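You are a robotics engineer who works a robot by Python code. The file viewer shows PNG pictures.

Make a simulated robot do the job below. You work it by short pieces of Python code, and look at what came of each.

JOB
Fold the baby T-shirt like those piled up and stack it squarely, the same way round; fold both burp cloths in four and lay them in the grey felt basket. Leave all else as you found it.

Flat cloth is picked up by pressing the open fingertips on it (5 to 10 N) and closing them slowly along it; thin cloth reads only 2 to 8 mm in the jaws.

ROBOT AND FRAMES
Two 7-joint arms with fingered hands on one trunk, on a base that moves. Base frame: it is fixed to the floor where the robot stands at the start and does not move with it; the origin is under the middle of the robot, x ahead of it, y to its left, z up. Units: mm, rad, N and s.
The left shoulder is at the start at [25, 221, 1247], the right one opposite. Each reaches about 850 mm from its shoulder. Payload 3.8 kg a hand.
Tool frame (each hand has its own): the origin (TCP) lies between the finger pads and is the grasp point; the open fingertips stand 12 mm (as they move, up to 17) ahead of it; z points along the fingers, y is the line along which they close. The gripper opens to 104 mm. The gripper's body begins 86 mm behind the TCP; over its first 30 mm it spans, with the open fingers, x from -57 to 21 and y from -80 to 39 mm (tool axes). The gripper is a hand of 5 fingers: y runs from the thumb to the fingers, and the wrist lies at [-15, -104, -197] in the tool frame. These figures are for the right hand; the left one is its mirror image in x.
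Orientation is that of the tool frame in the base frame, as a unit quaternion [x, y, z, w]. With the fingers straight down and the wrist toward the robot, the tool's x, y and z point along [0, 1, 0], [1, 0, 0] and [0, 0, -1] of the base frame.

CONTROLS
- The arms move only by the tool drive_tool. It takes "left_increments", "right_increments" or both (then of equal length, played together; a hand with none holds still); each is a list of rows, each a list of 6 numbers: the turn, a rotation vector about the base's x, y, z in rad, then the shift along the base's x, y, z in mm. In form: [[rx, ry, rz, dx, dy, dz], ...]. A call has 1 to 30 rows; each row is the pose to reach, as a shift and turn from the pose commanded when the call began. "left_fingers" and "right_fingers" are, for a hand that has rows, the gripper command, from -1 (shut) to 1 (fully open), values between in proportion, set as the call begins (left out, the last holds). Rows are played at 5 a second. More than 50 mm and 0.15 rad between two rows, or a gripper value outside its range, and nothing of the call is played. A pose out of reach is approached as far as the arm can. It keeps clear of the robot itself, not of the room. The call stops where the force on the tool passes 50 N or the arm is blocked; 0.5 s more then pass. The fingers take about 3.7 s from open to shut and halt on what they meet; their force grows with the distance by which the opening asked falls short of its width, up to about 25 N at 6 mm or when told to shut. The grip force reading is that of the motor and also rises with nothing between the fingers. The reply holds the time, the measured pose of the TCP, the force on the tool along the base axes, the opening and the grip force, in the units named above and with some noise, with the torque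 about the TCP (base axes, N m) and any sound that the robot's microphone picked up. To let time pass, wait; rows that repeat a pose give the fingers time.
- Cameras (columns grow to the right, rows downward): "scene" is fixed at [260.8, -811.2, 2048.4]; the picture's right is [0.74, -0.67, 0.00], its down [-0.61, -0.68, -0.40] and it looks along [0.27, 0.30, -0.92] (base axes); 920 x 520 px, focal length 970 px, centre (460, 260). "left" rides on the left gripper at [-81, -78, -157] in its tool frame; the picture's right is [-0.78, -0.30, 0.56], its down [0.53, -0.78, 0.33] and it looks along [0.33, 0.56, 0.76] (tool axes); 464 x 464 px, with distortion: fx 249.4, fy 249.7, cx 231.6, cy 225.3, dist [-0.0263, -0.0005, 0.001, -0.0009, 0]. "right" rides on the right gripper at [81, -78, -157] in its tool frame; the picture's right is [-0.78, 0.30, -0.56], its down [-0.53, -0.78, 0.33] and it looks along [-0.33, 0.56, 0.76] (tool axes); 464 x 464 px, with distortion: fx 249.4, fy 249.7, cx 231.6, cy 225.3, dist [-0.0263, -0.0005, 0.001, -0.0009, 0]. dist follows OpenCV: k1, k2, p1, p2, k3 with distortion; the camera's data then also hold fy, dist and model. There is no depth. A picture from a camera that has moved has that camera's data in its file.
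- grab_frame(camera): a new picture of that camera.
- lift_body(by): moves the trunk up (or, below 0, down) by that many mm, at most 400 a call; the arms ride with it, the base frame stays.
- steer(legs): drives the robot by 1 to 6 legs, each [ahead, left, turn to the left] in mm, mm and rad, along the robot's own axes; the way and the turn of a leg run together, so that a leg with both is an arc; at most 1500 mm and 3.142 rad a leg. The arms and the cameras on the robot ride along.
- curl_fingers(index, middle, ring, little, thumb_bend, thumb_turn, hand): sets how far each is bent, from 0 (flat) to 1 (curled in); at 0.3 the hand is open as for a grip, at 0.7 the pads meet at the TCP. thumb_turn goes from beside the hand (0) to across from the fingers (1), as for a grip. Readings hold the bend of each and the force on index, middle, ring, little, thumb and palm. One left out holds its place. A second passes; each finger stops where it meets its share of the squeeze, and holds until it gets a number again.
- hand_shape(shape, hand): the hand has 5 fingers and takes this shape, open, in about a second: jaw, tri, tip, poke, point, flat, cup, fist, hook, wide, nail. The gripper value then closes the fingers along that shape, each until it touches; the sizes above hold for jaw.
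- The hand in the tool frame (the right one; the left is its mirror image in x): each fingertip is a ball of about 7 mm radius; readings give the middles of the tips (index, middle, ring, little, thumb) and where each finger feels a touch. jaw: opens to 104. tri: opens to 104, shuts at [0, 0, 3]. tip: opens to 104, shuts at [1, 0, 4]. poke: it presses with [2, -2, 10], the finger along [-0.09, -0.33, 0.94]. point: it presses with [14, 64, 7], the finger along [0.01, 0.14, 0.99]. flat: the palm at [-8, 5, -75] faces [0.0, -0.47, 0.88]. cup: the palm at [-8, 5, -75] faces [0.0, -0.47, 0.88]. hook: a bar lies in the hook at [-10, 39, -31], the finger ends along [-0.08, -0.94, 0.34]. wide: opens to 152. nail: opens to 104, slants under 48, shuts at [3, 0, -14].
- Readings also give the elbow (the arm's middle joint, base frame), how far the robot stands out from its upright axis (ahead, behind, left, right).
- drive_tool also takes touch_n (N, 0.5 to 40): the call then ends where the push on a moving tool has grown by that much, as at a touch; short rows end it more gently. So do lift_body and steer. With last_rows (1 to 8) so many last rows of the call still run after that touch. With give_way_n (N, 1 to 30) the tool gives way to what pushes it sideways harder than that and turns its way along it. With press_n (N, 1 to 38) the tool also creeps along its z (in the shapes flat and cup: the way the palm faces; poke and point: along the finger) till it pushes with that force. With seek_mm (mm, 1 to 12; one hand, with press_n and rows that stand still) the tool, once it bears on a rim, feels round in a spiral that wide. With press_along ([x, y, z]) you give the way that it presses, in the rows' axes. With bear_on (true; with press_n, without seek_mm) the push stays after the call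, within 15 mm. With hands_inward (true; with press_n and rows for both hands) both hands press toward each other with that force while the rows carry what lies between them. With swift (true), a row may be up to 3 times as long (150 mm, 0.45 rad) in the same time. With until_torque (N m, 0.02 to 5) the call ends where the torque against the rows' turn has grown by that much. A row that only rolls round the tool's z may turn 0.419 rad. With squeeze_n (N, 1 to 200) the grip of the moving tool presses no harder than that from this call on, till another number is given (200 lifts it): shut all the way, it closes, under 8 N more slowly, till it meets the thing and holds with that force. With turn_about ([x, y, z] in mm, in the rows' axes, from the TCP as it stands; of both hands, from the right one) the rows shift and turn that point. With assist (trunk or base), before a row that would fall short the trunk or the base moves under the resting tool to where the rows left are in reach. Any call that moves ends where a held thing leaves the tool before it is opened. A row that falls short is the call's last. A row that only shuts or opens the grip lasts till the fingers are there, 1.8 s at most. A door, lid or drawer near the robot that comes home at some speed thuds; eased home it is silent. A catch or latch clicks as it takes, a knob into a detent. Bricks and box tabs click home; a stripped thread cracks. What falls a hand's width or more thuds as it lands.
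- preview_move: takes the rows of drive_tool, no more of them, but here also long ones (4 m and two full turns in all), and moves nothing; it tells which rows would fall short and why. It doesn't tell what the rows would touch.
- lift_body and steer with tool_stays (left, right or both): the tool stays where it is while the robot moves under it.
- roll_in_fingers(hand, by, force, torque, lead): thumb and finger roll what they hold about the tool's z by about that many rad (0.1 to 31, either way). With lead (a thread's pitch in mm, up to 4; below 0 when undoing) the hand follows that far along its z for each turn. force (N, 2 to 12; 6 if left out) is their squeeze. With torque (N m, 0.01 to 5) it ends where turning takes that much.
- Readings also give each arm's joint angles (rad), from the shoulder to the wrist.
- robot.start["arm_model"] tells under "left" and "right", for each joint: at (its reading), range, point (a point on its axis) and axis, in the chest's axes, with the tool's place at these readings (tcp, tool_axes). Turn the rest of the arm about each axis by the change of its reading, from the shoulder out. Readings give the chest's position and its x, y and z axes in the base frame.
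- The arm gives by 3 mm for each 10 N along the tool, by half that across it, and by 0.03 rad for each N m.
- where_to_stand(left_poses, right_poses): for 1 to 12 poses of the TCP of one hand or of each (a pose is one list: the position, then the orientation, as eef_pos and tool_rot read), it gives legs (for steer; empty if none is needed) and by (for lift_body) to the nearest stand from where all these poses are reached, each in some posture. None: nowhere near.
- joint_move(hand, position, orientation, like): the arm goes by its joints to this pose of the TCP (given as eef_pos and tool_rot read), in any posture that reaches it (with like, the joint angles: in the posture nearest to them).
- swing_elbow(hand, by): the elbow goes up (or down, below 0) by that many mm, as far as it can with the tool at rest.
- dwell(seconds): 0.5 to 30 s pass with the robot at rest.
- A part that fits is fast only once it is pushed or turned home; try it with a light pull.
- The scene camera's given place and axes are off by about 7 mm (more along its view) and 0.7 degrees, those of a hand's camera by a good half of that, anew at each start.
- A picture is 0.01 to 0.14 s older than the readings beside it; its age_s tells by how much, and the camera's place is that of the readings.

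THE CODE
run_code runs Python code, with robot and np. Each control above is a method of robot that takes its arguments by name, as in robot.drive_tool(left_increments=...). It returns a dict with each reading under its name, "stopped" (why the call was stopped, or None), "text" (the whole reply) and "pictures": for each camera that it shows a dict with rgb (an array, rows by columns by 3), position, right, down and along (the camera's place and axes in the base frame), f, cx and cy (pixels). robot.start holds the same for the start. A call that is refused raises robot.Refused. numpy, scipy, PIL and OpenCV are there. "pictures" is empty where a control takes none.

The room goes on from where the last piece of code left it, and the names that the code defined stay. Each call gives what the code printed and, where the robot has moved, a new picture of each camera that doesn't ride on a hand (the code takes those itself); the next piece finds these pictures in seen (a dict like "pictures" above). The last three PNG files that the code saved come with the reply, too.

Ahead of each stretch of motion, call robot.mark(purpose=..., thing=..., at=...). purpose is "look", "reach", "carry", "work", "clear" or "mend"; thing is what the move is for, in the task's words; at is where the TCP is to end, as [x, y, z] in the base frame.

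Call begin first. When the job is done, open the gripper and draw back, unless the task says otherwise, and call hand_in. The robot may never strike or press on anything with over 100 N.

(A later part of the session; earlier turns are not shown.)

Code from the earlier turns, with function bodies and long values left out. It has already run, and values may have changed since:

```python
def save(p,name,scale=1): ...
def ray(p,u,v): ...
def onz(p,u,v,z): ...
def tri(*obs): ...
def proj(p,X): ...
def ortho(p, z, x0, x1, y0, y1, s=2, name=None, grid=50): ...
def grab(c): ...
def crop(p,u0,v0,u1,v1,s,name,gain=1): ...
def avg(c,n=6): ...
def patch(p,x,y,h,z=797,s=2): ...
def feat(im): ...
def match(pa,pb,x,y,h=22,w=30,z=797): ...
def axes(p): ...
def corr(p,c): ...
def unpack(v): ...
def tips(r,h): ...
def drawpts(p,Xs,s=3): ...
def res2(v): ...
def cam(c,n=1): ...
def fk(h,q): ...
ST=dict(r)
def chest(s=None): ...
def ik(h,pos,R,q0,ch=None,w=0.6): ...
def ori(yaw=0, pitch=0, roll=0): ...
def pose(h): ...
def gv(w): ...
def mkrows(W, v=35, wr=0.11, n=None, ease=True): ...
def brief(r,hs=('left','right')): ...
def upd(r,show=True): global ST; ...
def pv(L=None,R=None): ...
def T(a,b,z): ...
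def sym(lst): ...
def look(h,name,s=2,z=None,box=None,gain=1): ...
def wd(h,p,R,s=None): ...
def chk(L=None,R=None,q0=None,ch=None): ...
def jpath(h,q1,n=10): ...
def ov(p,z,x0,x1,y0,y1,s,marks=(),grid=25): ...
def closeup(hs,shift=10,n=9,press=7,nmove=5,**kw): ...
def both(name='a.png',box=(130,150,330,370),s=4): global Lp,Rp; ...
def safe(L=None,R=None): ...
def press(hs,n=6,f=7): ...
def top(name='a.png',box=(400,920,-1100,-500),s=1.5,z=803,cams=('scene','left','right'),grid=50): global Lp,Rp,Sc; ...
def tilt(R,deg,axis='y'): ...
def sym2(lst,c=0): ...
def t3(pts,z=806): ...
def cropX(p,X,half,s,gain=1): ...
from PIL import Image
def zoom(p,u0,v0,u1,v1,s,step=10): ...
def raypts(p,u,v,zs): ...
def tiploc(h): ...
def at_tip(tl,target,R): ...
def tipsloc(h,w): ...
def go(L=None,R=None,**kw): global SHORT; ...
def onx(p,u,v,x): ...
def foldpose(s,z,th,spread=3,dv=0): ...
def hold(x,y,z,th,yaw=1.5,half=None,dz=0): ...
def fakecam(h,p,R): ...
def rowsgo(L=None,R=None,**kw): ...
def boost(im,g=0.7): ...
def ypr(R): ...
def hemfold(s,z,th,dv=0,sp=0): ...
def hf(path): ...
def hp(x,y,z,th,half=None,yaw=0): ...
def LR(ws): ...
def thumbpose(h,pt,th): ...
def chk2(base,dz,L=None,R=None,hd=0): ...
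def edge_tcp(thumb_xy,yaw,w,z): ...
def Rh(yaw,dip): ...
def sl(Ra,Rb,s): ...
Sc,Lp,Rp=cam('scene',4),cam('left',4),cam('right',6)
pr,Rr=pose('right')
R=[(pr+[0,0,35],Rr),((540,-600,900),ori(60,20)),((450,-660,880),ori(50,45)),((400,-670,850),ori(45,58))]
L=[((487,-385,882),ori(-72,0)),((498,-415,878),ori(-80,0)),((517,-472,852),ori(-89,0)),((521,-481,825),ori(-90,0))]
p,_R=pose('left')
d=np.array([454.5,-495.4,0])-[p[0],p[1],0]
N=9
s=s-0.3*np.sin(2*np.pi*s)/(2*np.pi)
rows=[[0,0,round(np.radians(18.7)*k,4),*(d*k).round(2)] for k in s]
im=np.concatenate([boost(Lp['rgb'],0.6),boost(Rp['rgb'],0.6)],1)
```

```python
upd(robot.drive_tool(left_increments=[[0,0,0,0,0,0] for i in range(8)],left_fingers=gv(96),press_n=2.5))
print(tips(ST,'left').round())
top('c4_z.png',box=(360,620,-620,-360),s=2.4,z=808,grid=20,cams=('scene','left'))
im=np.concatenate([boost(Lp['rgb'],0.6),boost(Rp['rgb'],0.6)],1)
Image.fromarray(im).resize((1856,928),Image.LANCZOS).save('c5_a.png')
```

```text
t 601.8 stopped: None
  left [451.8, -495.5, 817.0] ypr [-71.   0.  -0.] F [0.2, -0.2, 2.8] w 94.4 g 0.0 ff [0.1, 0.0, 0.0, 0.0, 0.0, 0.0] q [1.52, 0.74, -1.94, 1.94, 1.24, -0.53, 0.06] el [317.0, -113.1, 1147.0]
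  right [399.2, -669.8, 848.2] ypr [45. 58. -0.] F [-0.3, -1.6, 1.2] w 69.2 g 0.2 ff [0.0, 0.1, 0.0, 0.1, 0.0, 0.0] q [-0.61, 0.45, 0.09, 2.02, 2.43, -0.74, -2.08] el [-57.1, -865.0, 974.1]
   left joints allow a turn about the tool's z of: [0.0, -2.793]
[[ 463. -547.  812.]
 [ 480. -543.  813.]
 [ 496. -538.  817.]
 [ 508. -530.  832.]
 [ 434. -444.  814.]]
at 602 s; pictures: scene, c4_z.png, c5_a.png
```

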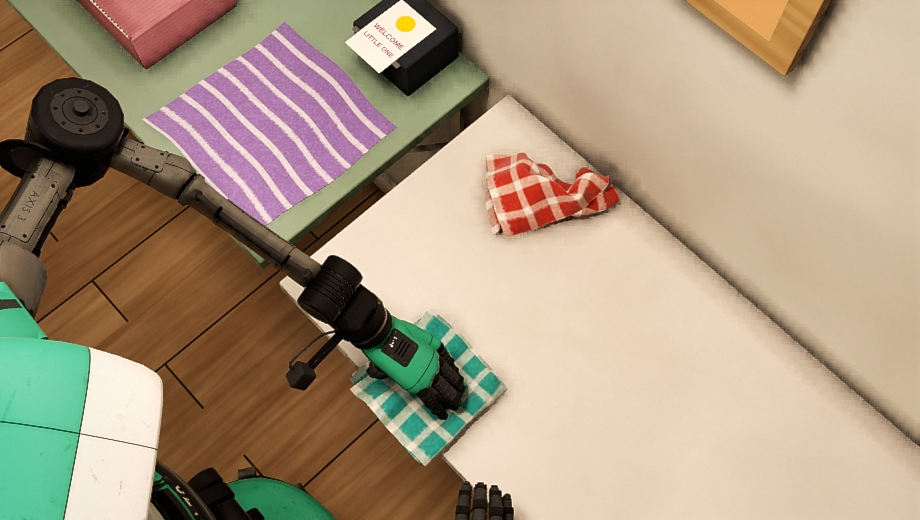

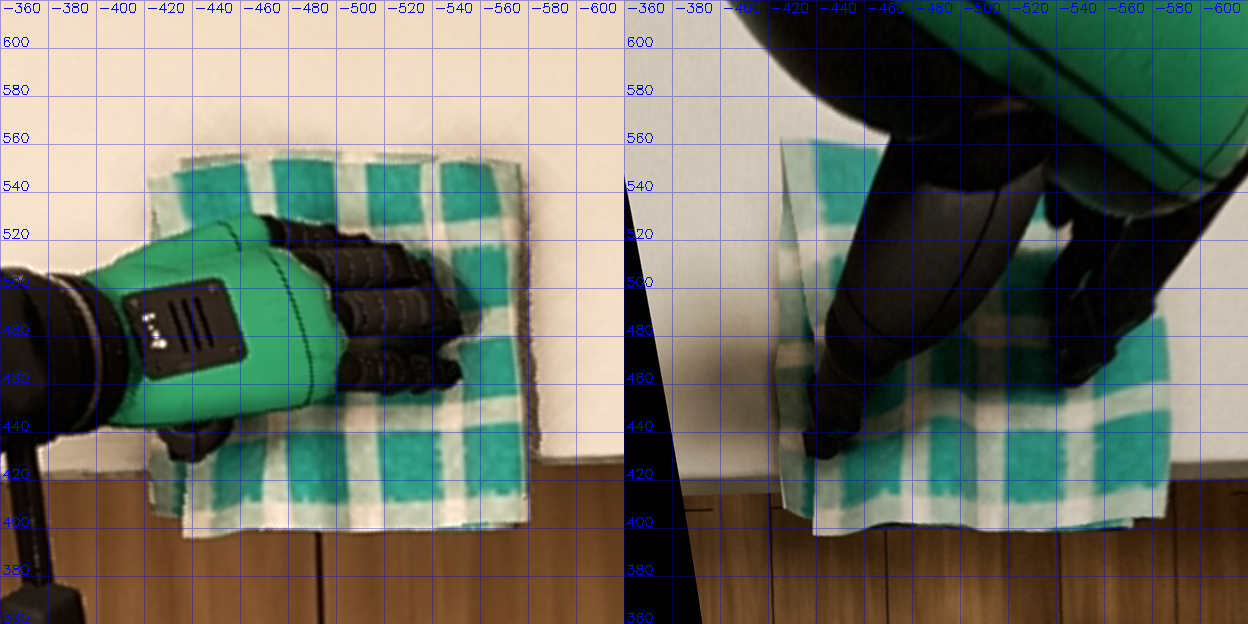

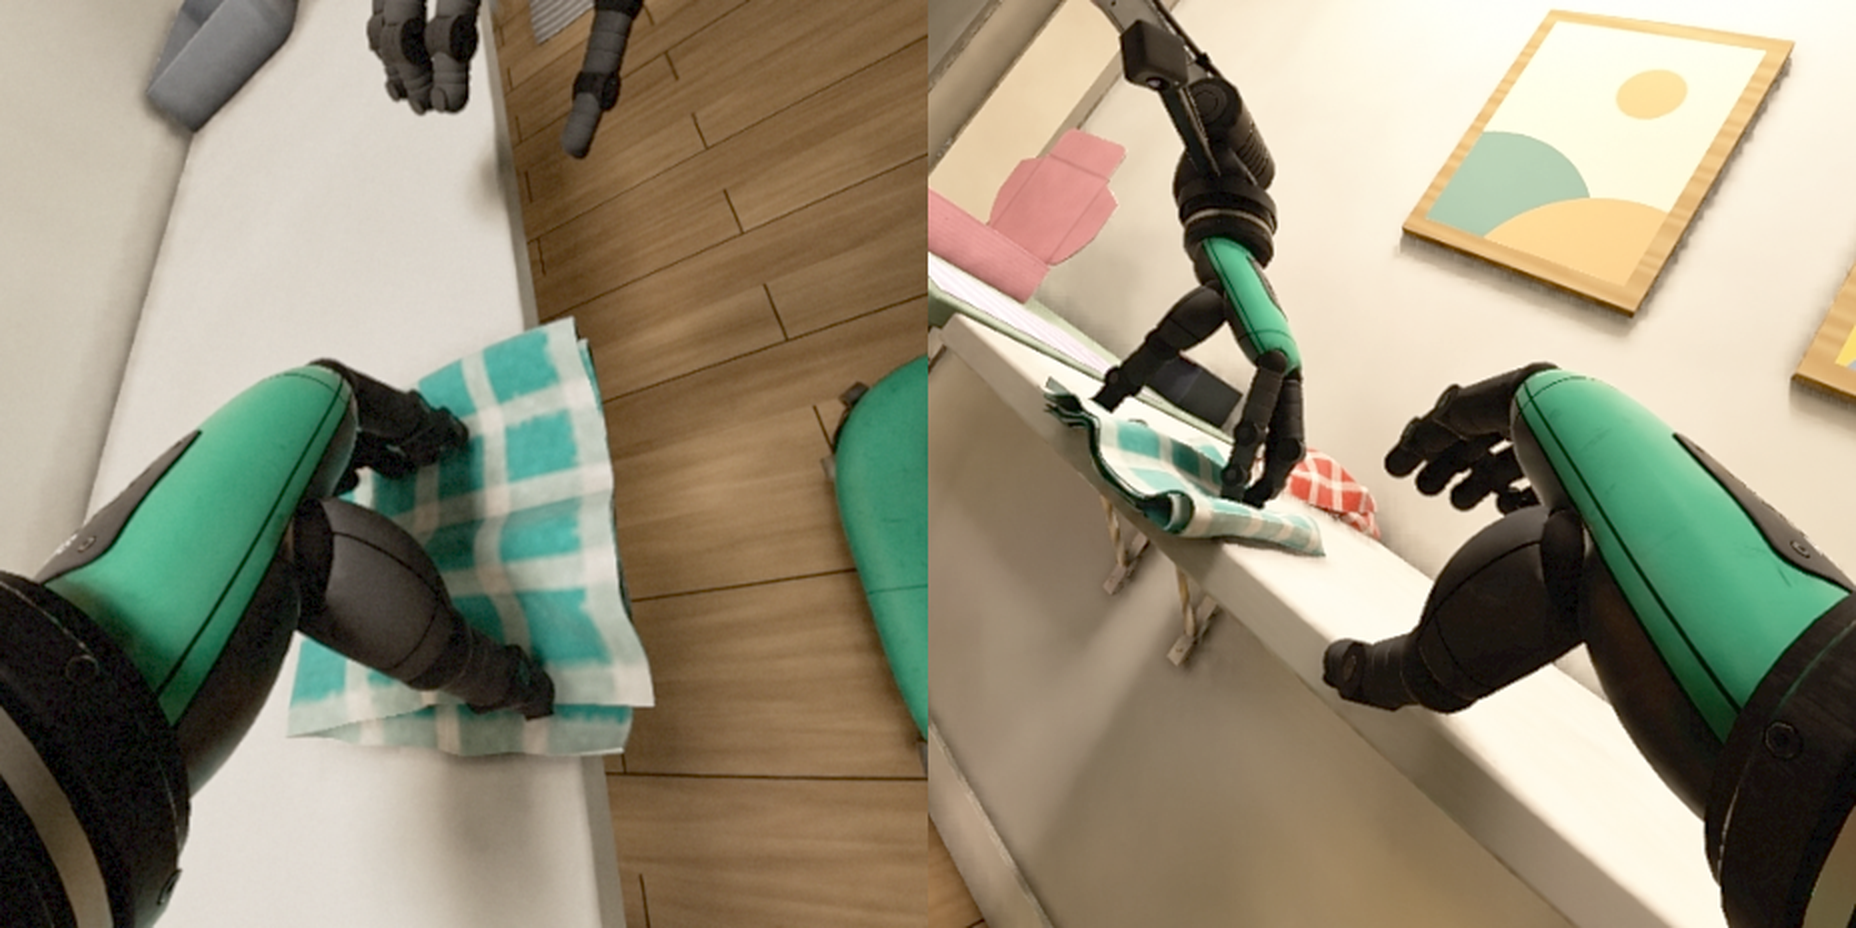

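```python
pl,Rl=pose('left');pr,Rr=pose('right')
RLg=ori(-42,65);RRg=ori(42,65)
robot.mark(purpose='reach',thing='teal burp cloth',at=[415,-459,812])
L=[(pl+[0,0,30],Rl),((425,-430,868),ori(-56,28)),((385,-415,840),ori(-45,58)),((385,-432,812),RLg),((414,-459,812),RLg)]
R=[(pr+[-1,2,-1],Rr),((396,-650,838),ori(44,62)),((390,-620,820),RRg),((390,-590,812),RRg),((417,-556,812),RRg)]
if safe(L,R): go(L=L,R=R,n=21,lw=52,rw=52)
print(tips(ST,'left').round(),tips(ST,'right').round())
top('c5_b.png',box=(360,620,-620,-360),s=2.4,z=808,grid=20,cams=('scene',))
im=np.concatenate([boost(Lp['rgb'],0.6),boost(Rp['rgb'],0.6)],1)
Image.fromarray(im).resize((1856,928),Image.LANCZOS).save('c5_c.png')
```

```text
t 606.9 stopped: None
  left [413.8, -458.7, 811.3] ypr [-42.  65.   0.] F [1.3, 0.6, -1.7] w 52.3 g 0.1 ff [0.0, 0.1, 0.1, 0.0, 0.0, 0.0] q [-0.38, 0.48, -0.38, 1.83, -0.21, 0.62, 0.41] el [-8.1, -167.9, 944.0]
  right [416.6, -556.5, 812.6] ypr [42. 65. -0.] F [-1.4, -1.9, 1.6] w 51.5 g 0.1 ff [0.0, 0.1, 0.1, 0.0, 0.1, 0.0] q [-0.46, 0.14, -0.14, 1.82, 2.35, -0.76, -2.34] el [-35.9, -771.1, 929.9]
   left joints allow a turn about the tool's z of: [3.316, -1.047] | right joints allow a turn about the tool's z of: [0.698, -5.061]
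[[ 422. -475.  841.]
 [ 434. -462.  839.]
 [ 442. -448.  842.]
 [ 445. -430.  848.]
 [ 405. -451.  780.]] [[ 425. -541.  840.]
 [ 437. -553.  841.]
 [ 446. -568.  843.]
 [ 447. -585.  851.]
 [ 408. -564.  780.]]
at 607 s; pictures: scene, c5_b.png, c5_c.png
```

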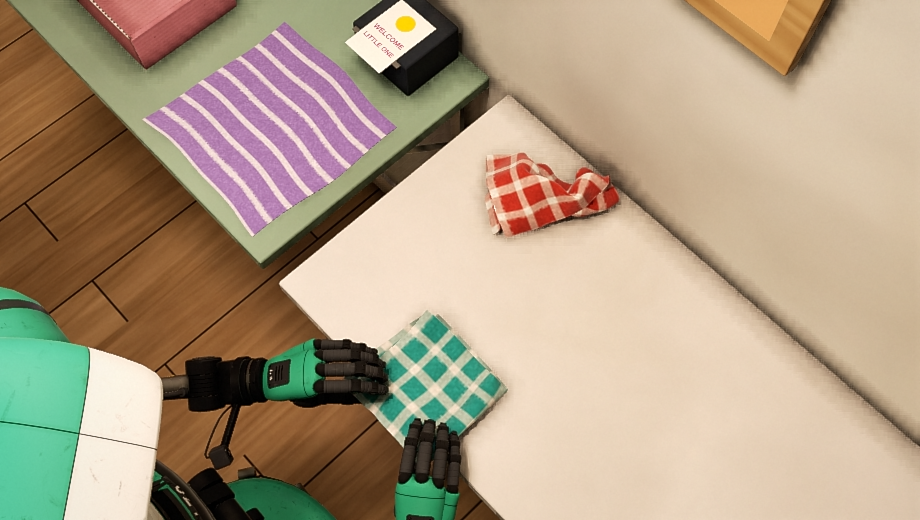

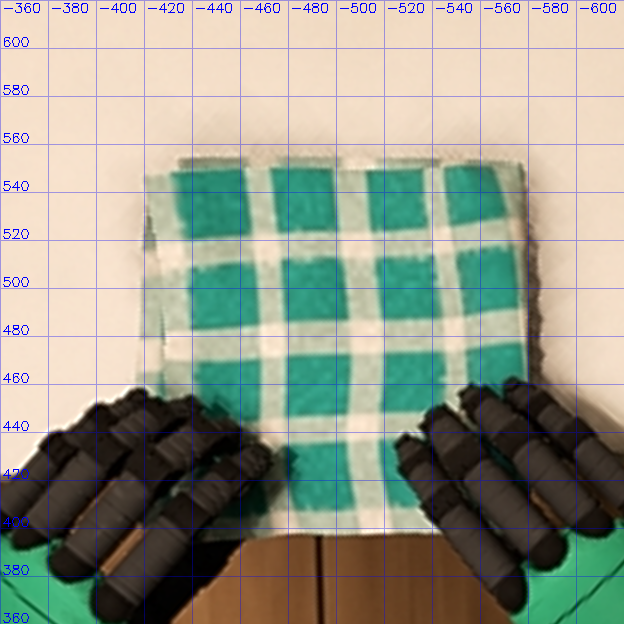

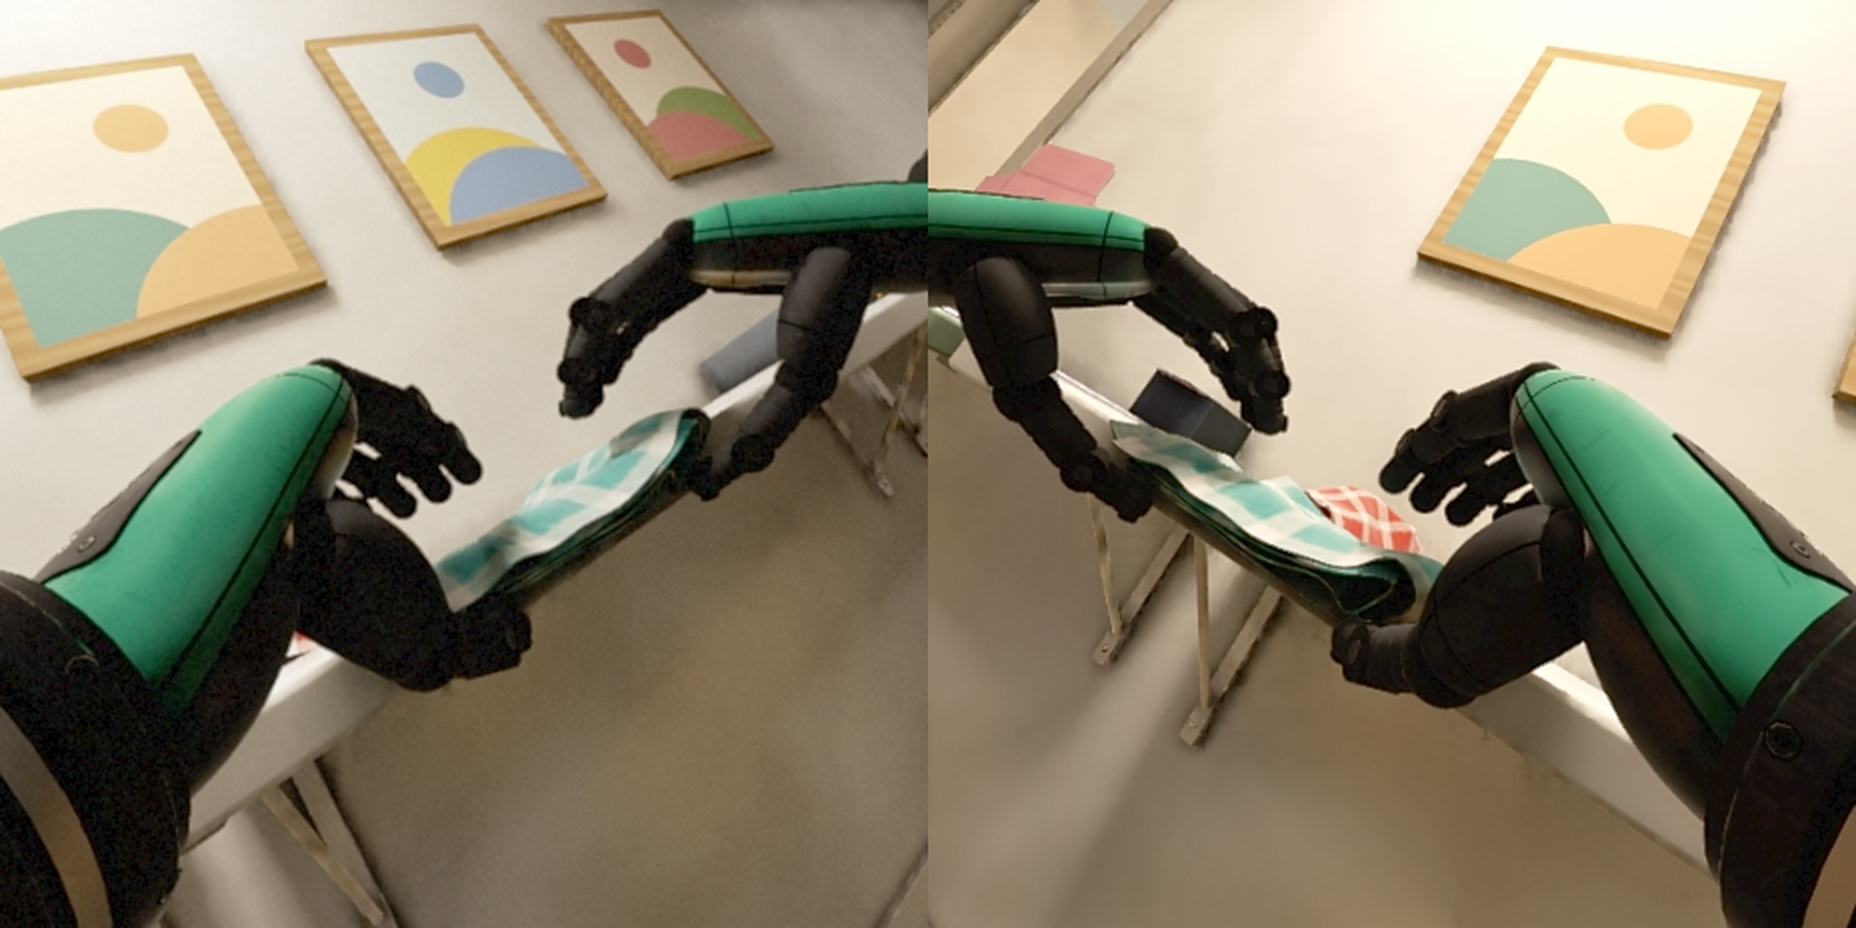

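```python
go(L=[((416,-459,813),None),((417.5,-459,817),None)],R=[((419,-556,813),None),((420.5,-556,817),None)],n=9,hold=3,lw=0,rw=0)
print(tiploc('left').round(1),tiploc('right').round(1))
Lp,Rp=cam('left',2),cam('right',2)
im=np.concatenate([boost(Lp['rgb'],0.6),boost(Rp['rgb'],0.6)],1)
Image.fromarray(im).resize((1856,928),Image.LANCZOS).save('c5_d.png')
pL0,RL0=pose('left'); pR0,RR0=pose('right'); HALF=(pL0[1]-pR0[1])/2; yc=(pL0[1]+pR0[1])/2
ws=[(422,yc,838,5),(442,yc,885,20),(490,yc,930,42),(520,yc,985,55),(530,yc,1060,62)]
pv(**LR(ws)); _=chk(**LR(ws))
```

```text
t 611.7 stopped: None
  left [417.0, -458.9, 817.0] ypr [-42.  65.   0.] F [1.3, 0.7, -1.1] w 0.0 g 24.2 ff [0.0, 0.0, 0.1, 0.0, 0.1, 0.1] q [-0.37, 0.48, -0.38, 1.84, -0.2, 0.61, 0.42] el [-7.1, -166.0, 945.0]
  right [420.7, -555.7, 816.5] ypr [42. 65.  0.] F [-0.2, -2.1, 1.4] w 0.0 g 24.7 ff [0.0, 0.0, 0.0, 0.0, 0.0, 0.0] q [-0.45, 0.14, -0.15, 1.83, 2.34, -0.74, -2.32] el [-34.0, -771.9, 929.2]
   left joints allow a turn about the tool's z of: [3.316, -1.047] | right joints allow a turn about the tool's z of: [0.698, -5.061]
[[ -7.5   4.8   5.3]
 [ 12.3   4.9   5.1]
 [ 27.9   2.    0.8]
 [ 42.6   2.3 -12.5]
 [ -0.8 -11.3   4.6]] [[  6.    3.9   4.3]
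 [-12.    5.    5.2]
 [-28.8   0.1   1.1]
 [-42.3   2.3 -11.9]
 [ -0.4 -10.3   3.8]]
every row is in reach
left fingertips at the last pose, as now bent (base frame): [[533.0, -469.0, 1061.0], [539.0, -454.0, 1050.0], [541.0, -438.0, 1044.0], [547.0, -420.0, 1044.0], [520.0, -459.0, 1056.0]]
right fingertips at the last pose, as now bent (base frame): [[532.0, -548.0, 1061.0], [539.0, -560.0, 1049.0], [539.0, -576.0, 1042.0], [546.0, -594.0, 1045.0], [520.0, -557.0, 1055.0]]
l [ 422. -459.  838.] d 394 [-0.36  0.6  -0.42  1.97 -0.04  0.44  0.39] 0.0 [   3. -138.  957.]
l [ 442. -459.  885.] d 334 [-0.26  0.77 -0.42  2.21  0.13  0.02  0.56] 0.0 [ 36. -97. 979.]
l [ 490. -459.  930.] d 325 [ 0.2   0.92 -0.55  2.24  0.67 -0.47  0.65] 0.0 [ 132.  -69. 1006.]
l [ 520. -459.  985.] d 345 [ 0.53  0.88 -0.58  2.17  1.01 -0.8   0.69] 0.0 [ 193.  -77. 1022.]
l [ 530. -459. 1060.] d 359 [ 0.84  0.88 -0.63  2.11  1.22 -1.02  0.8 ] 0.0 [ 241.  -78. 1062.]
r [ 422. -556.  838.] d 394 [-0.49  0.08 -0.1   1.96  2.09 -0.69 -2.03] 0.0 [ -47. -755.  934.]
r [ 442. -556.  885.] d 334 [-0.41  0.36 -0.21  2.21  1.47 -0.36 -1.03] 0.0 [ -17. -831.  937.]
r [ 490. -556.  930.] d 324 [-0.06  0.36 -0.19  2.25  0.81 -0.84  0.05] 0.0 [  78. -830.  915.]
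r [ 520. -556.  985.] d 343 [ 0.33  0.54 -0.31  2.17  0.89 -1.07  0.49] 0.0 [ 178. -875.  951.]
r [ 530. -556. 1060.] d 357 [ 0.72  0.71 -0.48  2.12  1.11 -1.16  0.76] 0.0 [ 246. -914. 1021.]
at 612 s; pictures: scene, c5_d.png
```

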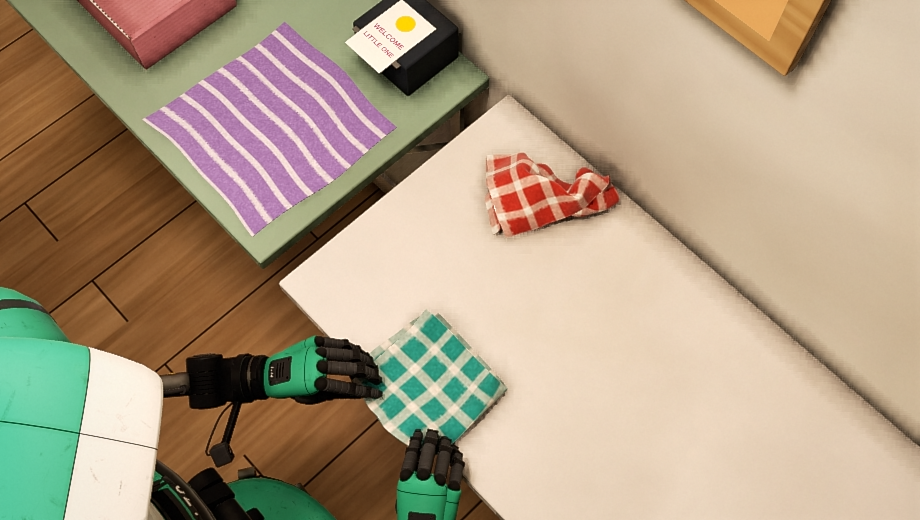

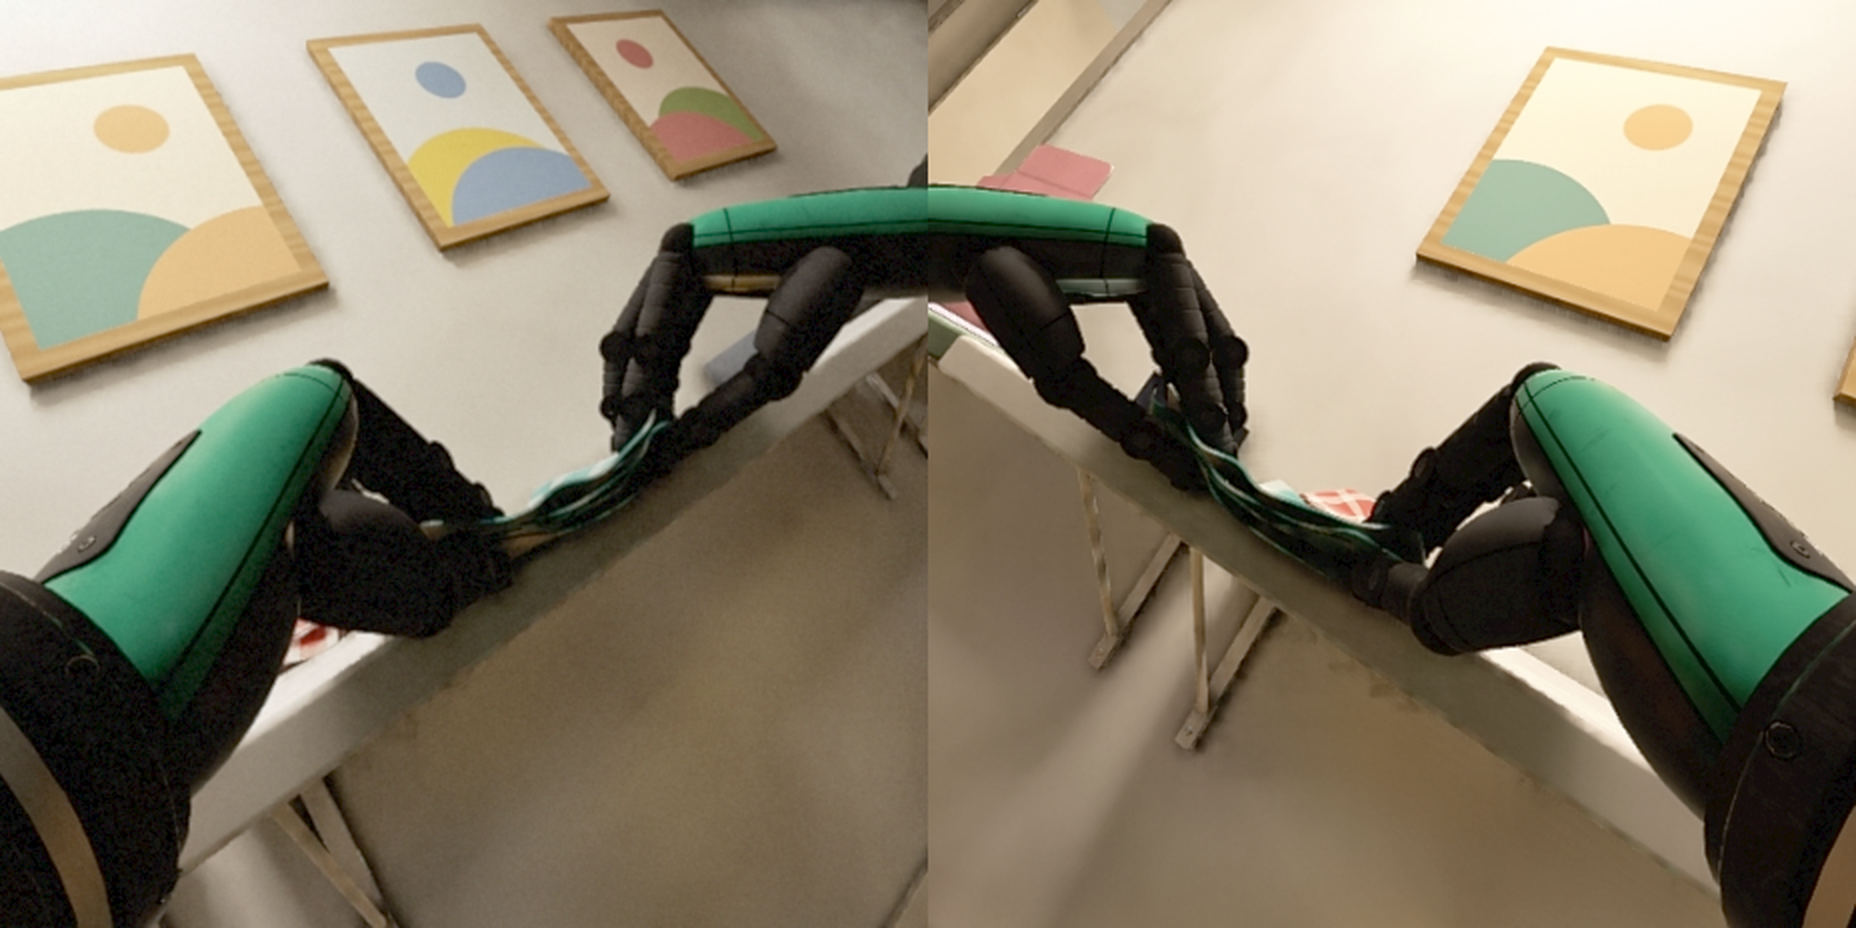

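```python
robot.mark(purpose='carry',thing='teal burp cloth',at=[640,-1273,1065])
ws=[(422,yc,838,5),(444,yc,885,19),(492,yc,930,36),(535,yc,990,44),(555,yc,1068,45)]
if safe(**LR(ws)):
    go(**LR(ws),n=16)
    if min(ST['left_grasp_force'],ST['right_grasp_force'])>10:
        upd(robot.steer(legs=[[80,-760,0]]))
print(ST['robot x, y, heading'])
top('c5_e.png',box=(620,940,-1430,-1110),s=2.4,z=870,cams=('left','right'),grid=20)
im=np.concatenate([boost(Lp['rgb'],0.8),boost(Rp['rgb'],0.8)],1)
Image.fromarray(im).resize((1856,928),Image.LANCZOS).save('c5_f.png')
```

```text
t 615.8 stopped: None
  left [555.3, -458.6, 1067.8] ypr [-18.  25. -31.] F [0.5, -0.9, -1.4] w 0.0 g 25.1 ff [0.0, 0.0, 0.1, 0.0, 0.0, 0.1] q [0.93, 1.01, -0.82, 2.14, 1.05, -0.66, 0.79] el [228.9, -55.0, 1089.8]
  right [555.5, -556.3, 1067.3] ypr [18. 25. 31.] F [-0.2, 0.2, -0.6] w 0.0 g 24.9 ff [0.0, 0.0, 0.0, 0.0, 0.0, 0.0] q [2.47, 0.84, -2.54, 2.15, 2.86, 0.22, -0.38] el [251.9, -941.2, 1323.0]
   left joints allow a turn about the tool's z of: [0.175, -2.443] | right joints allow a turn about the tool's z of: [0.0, -3.491]
t 620.4 stopped: None
  left [631.6, -1230.9, 1067.7] ypr [-20.  25. -31.] F [0.6, -0.8, -1.1] w 0.0 g 25.0 ff [0.0, 0.0, 0.1, 0.0, 0.0, 0.0] q [0.93, 1.01, -0.82, 2.14, 1.06, -0.67, 0.79] el [313.8, -823.1, 1090.1]
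  right [629.4, -1328.2, 1067.6] ypr [17. 25. 32.] F [-0.3, -0.2, -0.3] w 0.0 g 24.8 ff [0.1, 0.1, 0.1, 0.0, 0.0, 0.1] q [2.46, 0.86, -2.54, 2.15, 2.85, 0.23, -0.38] el [318.0, -1709.9, 1320.0]
[125.4, -1276.7, -0.017]
at 620 s; pictures: scene, c5_e.png, c5_f.png
```

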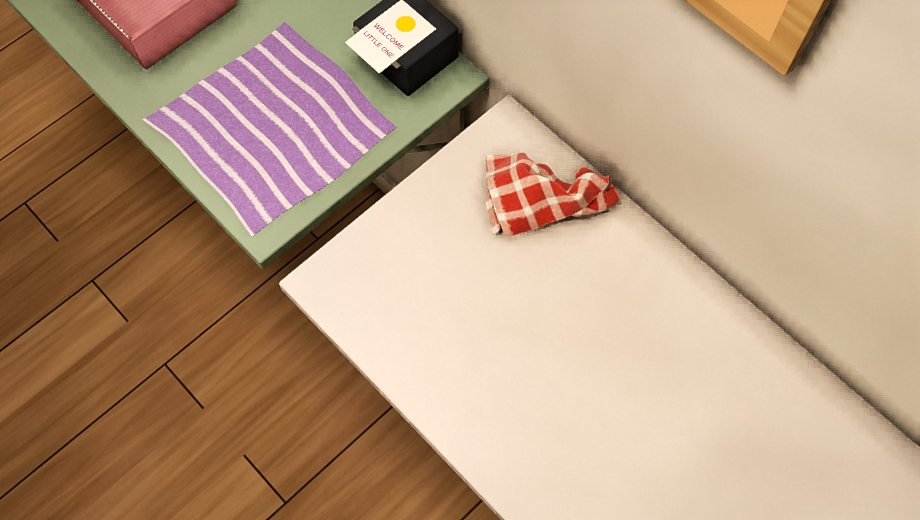

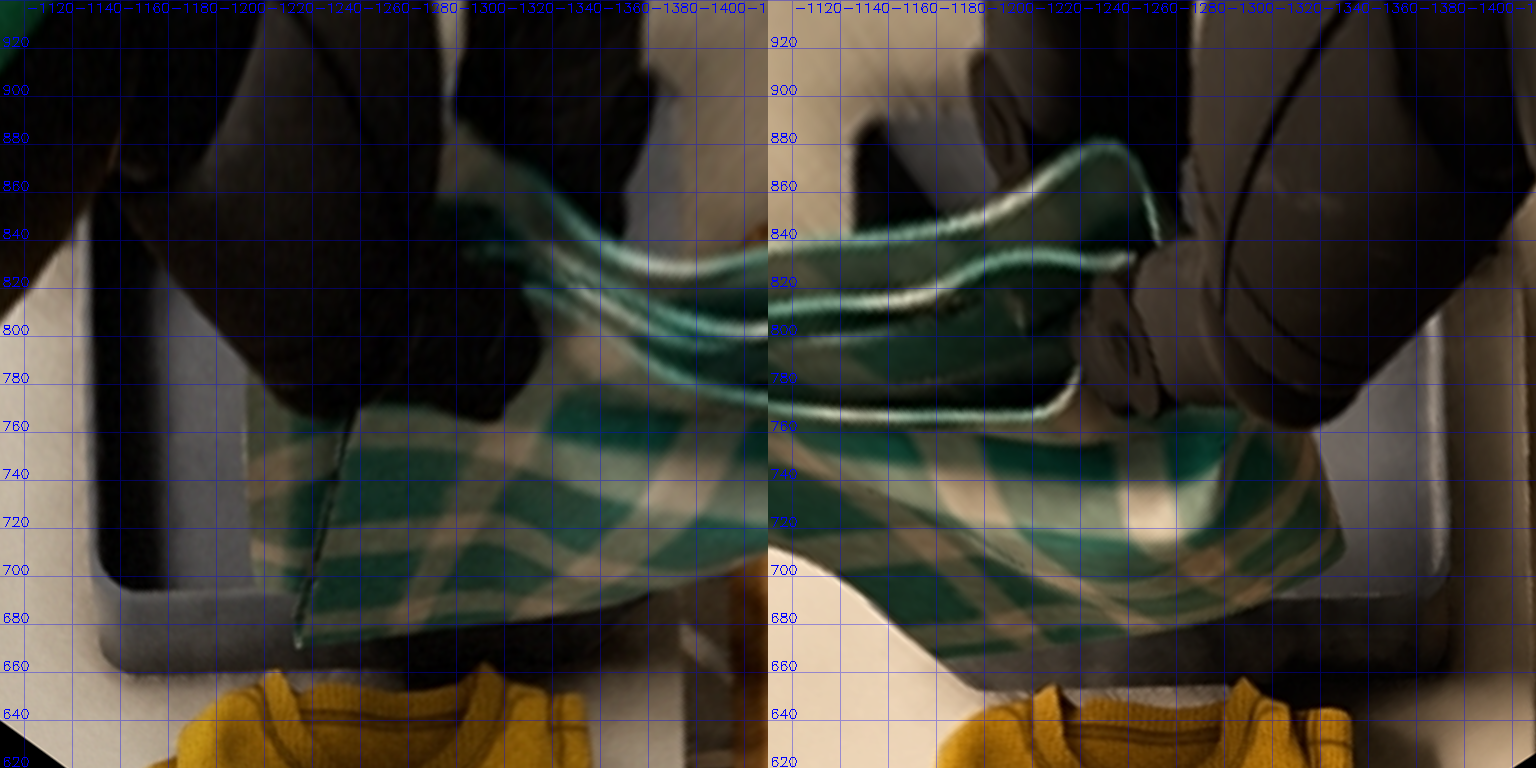

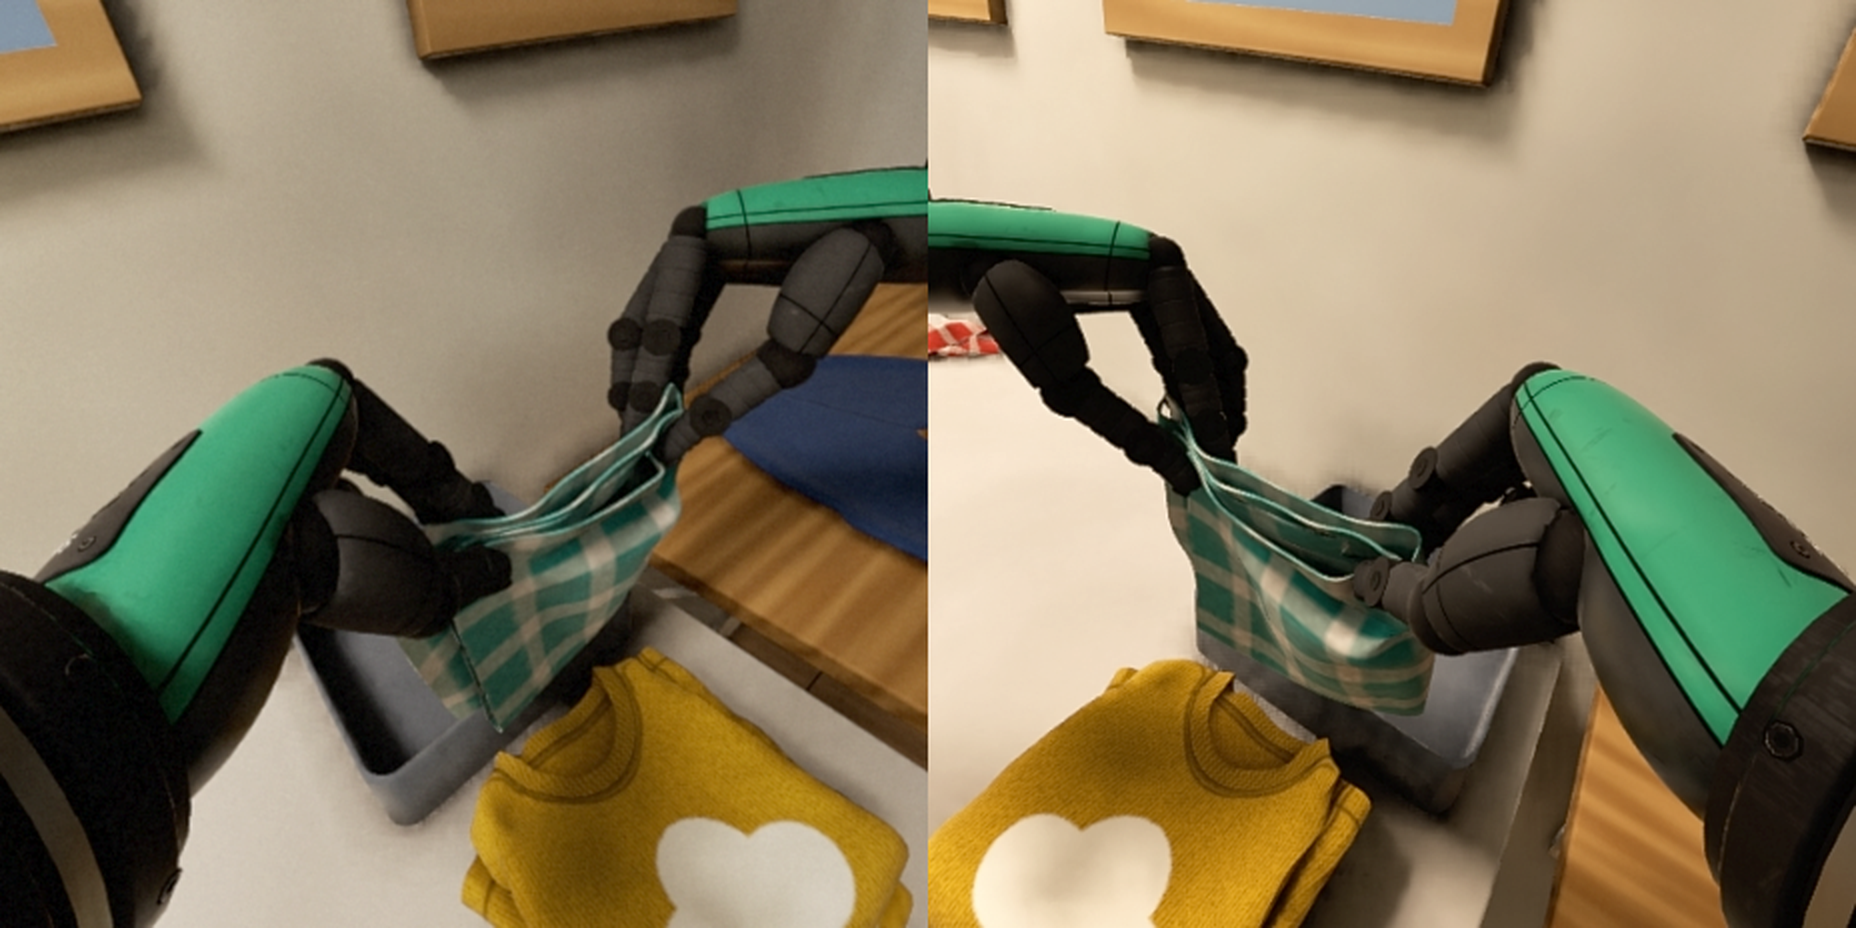

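```python
print('bot L',tri((Lp,249,366),(Rp,135,325)),'bot R',tri((Lp,312,296),(Rp,248,356)))
print('rim NL',onz(Lp,190,388,870).round(),'rim NR',onz(Rp,268,382,870).round(),'rim FL',onz(Rp,205,244,870).round(), 'rim FR',onz(Lp,248,242,870).round())
YB=-1276
ws=[(730,YB,1040,42,None,1),(815,YB,990,40,None,1),(838,YB,945,40,None,1),(822,YB,915,46,None,1),(790,YB,880,56,None,1),(764,YB,848,65,None,1)]
pv(**LR(ws)); _=chk(**LR(ws))
```

```text
bot L (array([  637.3, -1222.8,   918.8]), [7.3, 7.3]) bot R (array([  678.8, -1355.3,   908.9]), [6.7, 6.7])
rim NL [  697. -1157.   870.] rim NR [  697. -1390.   870.] rim FL [  881. -1155.   870.] rim FR [  888. -1393.   870.]
every row is in reach
left fingertips at the last pose, as now bent (base frame): [[765.0, -1238.0, 849.0], [770.0, -1226.0, 840.0], [771.0, -1208.0, 832.0], [778.0, -1190.0, 832.0], [752.0, -1229.0, 845.0]]
right fingertips at the last pose, as now bent (base frame): [[765.0, -1317.0, 849.0], [772.0, -1329.0, 837.0], [773.0, -1346.0, 831.0], [780.0, -1363.0, 832.0], [754.0, -1326.0, 845.0]]
l [  729. -1228.  1040.] d 440 [ 1.    0.8  -0.88  1.77  1.12 -0.58  0.53] 0.0 [ 354. -865. 1070.]
l [  814. -1228.   990.] d 530 [ 1.01  0.53 -0.82  1.3   1.37 -0.53  0.01] 0.0 [ 389. -930. 1046.]
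l [  837. -1228.   945.] d 563 [ 0.97  0.39 -0.72  1.08  1.48 -0.54 -0.29] 0.0 [ 395. -966. 1030.]
l [  821. -1228.   915.] d 562 [ 0.93  0.39 -0.71  1.08  1.43 -0.59 -0.21] 0.0 [ 390. -966. 1022.]
l [  789. -1228.   880.] d 556 [ 0.89  0.42 -0.74  1.13  1.38 -0.67 -0.03] 0.0 [ 380. -958. 1015.]
l [  763. -1228.   848.] d 558 [ 0.87  0.42 -0.76  1.12  1.37 -0.76  0.06] 0.0 [ 376. -957. 1009.]
r [  731. -1324.  1040.] d 453 [ 2.01  0.77 -2.18  1.71  2.13  0.05  0.15] 0.1 [  377. -1687.  1253.]
r [  816. -1324.   990.] d 543 [ 1.8   0.52 -2.16  1.22  0.88  0.23  1.4 ] 0.0 [  424. -1626.  1212.]
r [  839. -1324.   945.] d 576 [ 1.57  0.46 -1.93  0.98  0.38  0.28  1.72] 0.0 [  431. -1605.  1155.]
r [  823. -1324.   915.] d 575 [ 1.53  0.46 -1.92  0.98  0.15  0.28  1.98] 0.0 [  430. -1606.  1145.]
r [  791. -1324.   880.] d 569 [ 1.57  0.46 -2.05  1.03  0.07  0.29  2.23] 0.0 [  430. -1608.  1151.]
r [  765. -1324.   848.] d 570 [ 1.57  0.44 -2.13  1.03  0.    0.35  2.43] 0.0 [  432. -1603.  1150.]
at 620 s; pictures: scene
```

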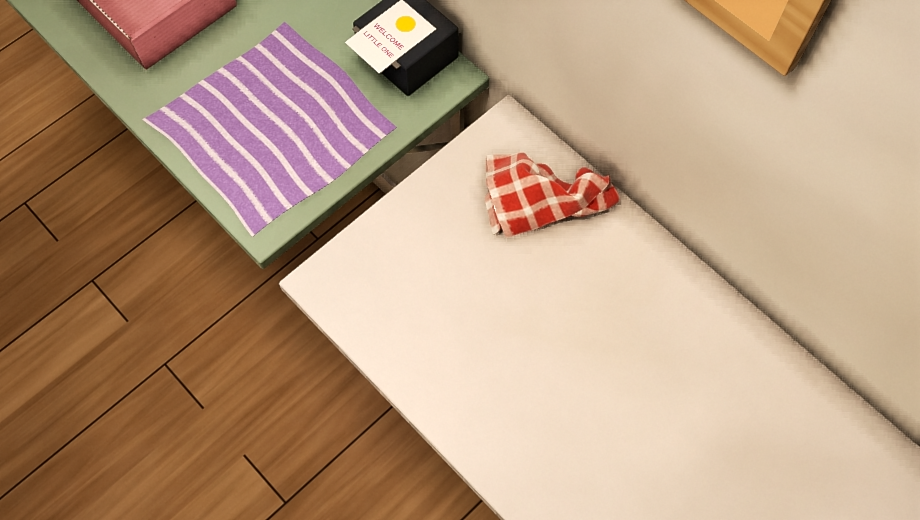

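```python
robot.mark(purpose='carry',thing='teal burp cloth',at=[815,YB,985])
ws=[(700,YB-2,1055,34,HALF-1,0),(770,YB,1025,22,HALF-1,1),(812,YB,985,15,HALF-1,1)]
if safe(**LR(ws)):
    go(**LR(ws),n=14)
top('c5_g.png',box=(660,940,-1430,-1110),s=2.4,z=870,cams=('left','right'),grid=20)
im=np.concatenate([boost(Lp['rgb'],0.7),boost(Rp['rgb'],0.7)],1)
Image.fromarray(im).resize((1856,928),Image.LANCZOS).save('c5_h.png')
```

```text
t 624.3 stopped: None
  left [811.5, -1229.1, 985.4] ypr [-27.  52. -16.] F [1.2, 0.3, -1.4] w 0.0 g 24.8 ff [0.1, 0.0, 0.0, 0.0, 0.0, 0.0] q [1.13, 0.69, -1.28, 1.37, 0.97, 0.16, 0.39] el [383.9, -894.9, 1074.0]
  right [812.7, -1323.8, 985.1] ypr [28. 53. 17.] F [-0.2, -1.2, 1.2] w 0.0 g 25.2 ff [0.0, 0.0, 0.1, 0.0, 0.0, 0.0] q [1.48, 0.64, -1.82, 1.3, 1.38, 0.4, 0.3] el [405.0, -1652.1, 1138.0]
   left joints allow a turn about the tool's z of: [1.745, 0.0] | right joints allow a turn about the tool's z of: [0.175, -1.222]
at 625 s; pictures: scene, c5_g.png, c5_h.png
```

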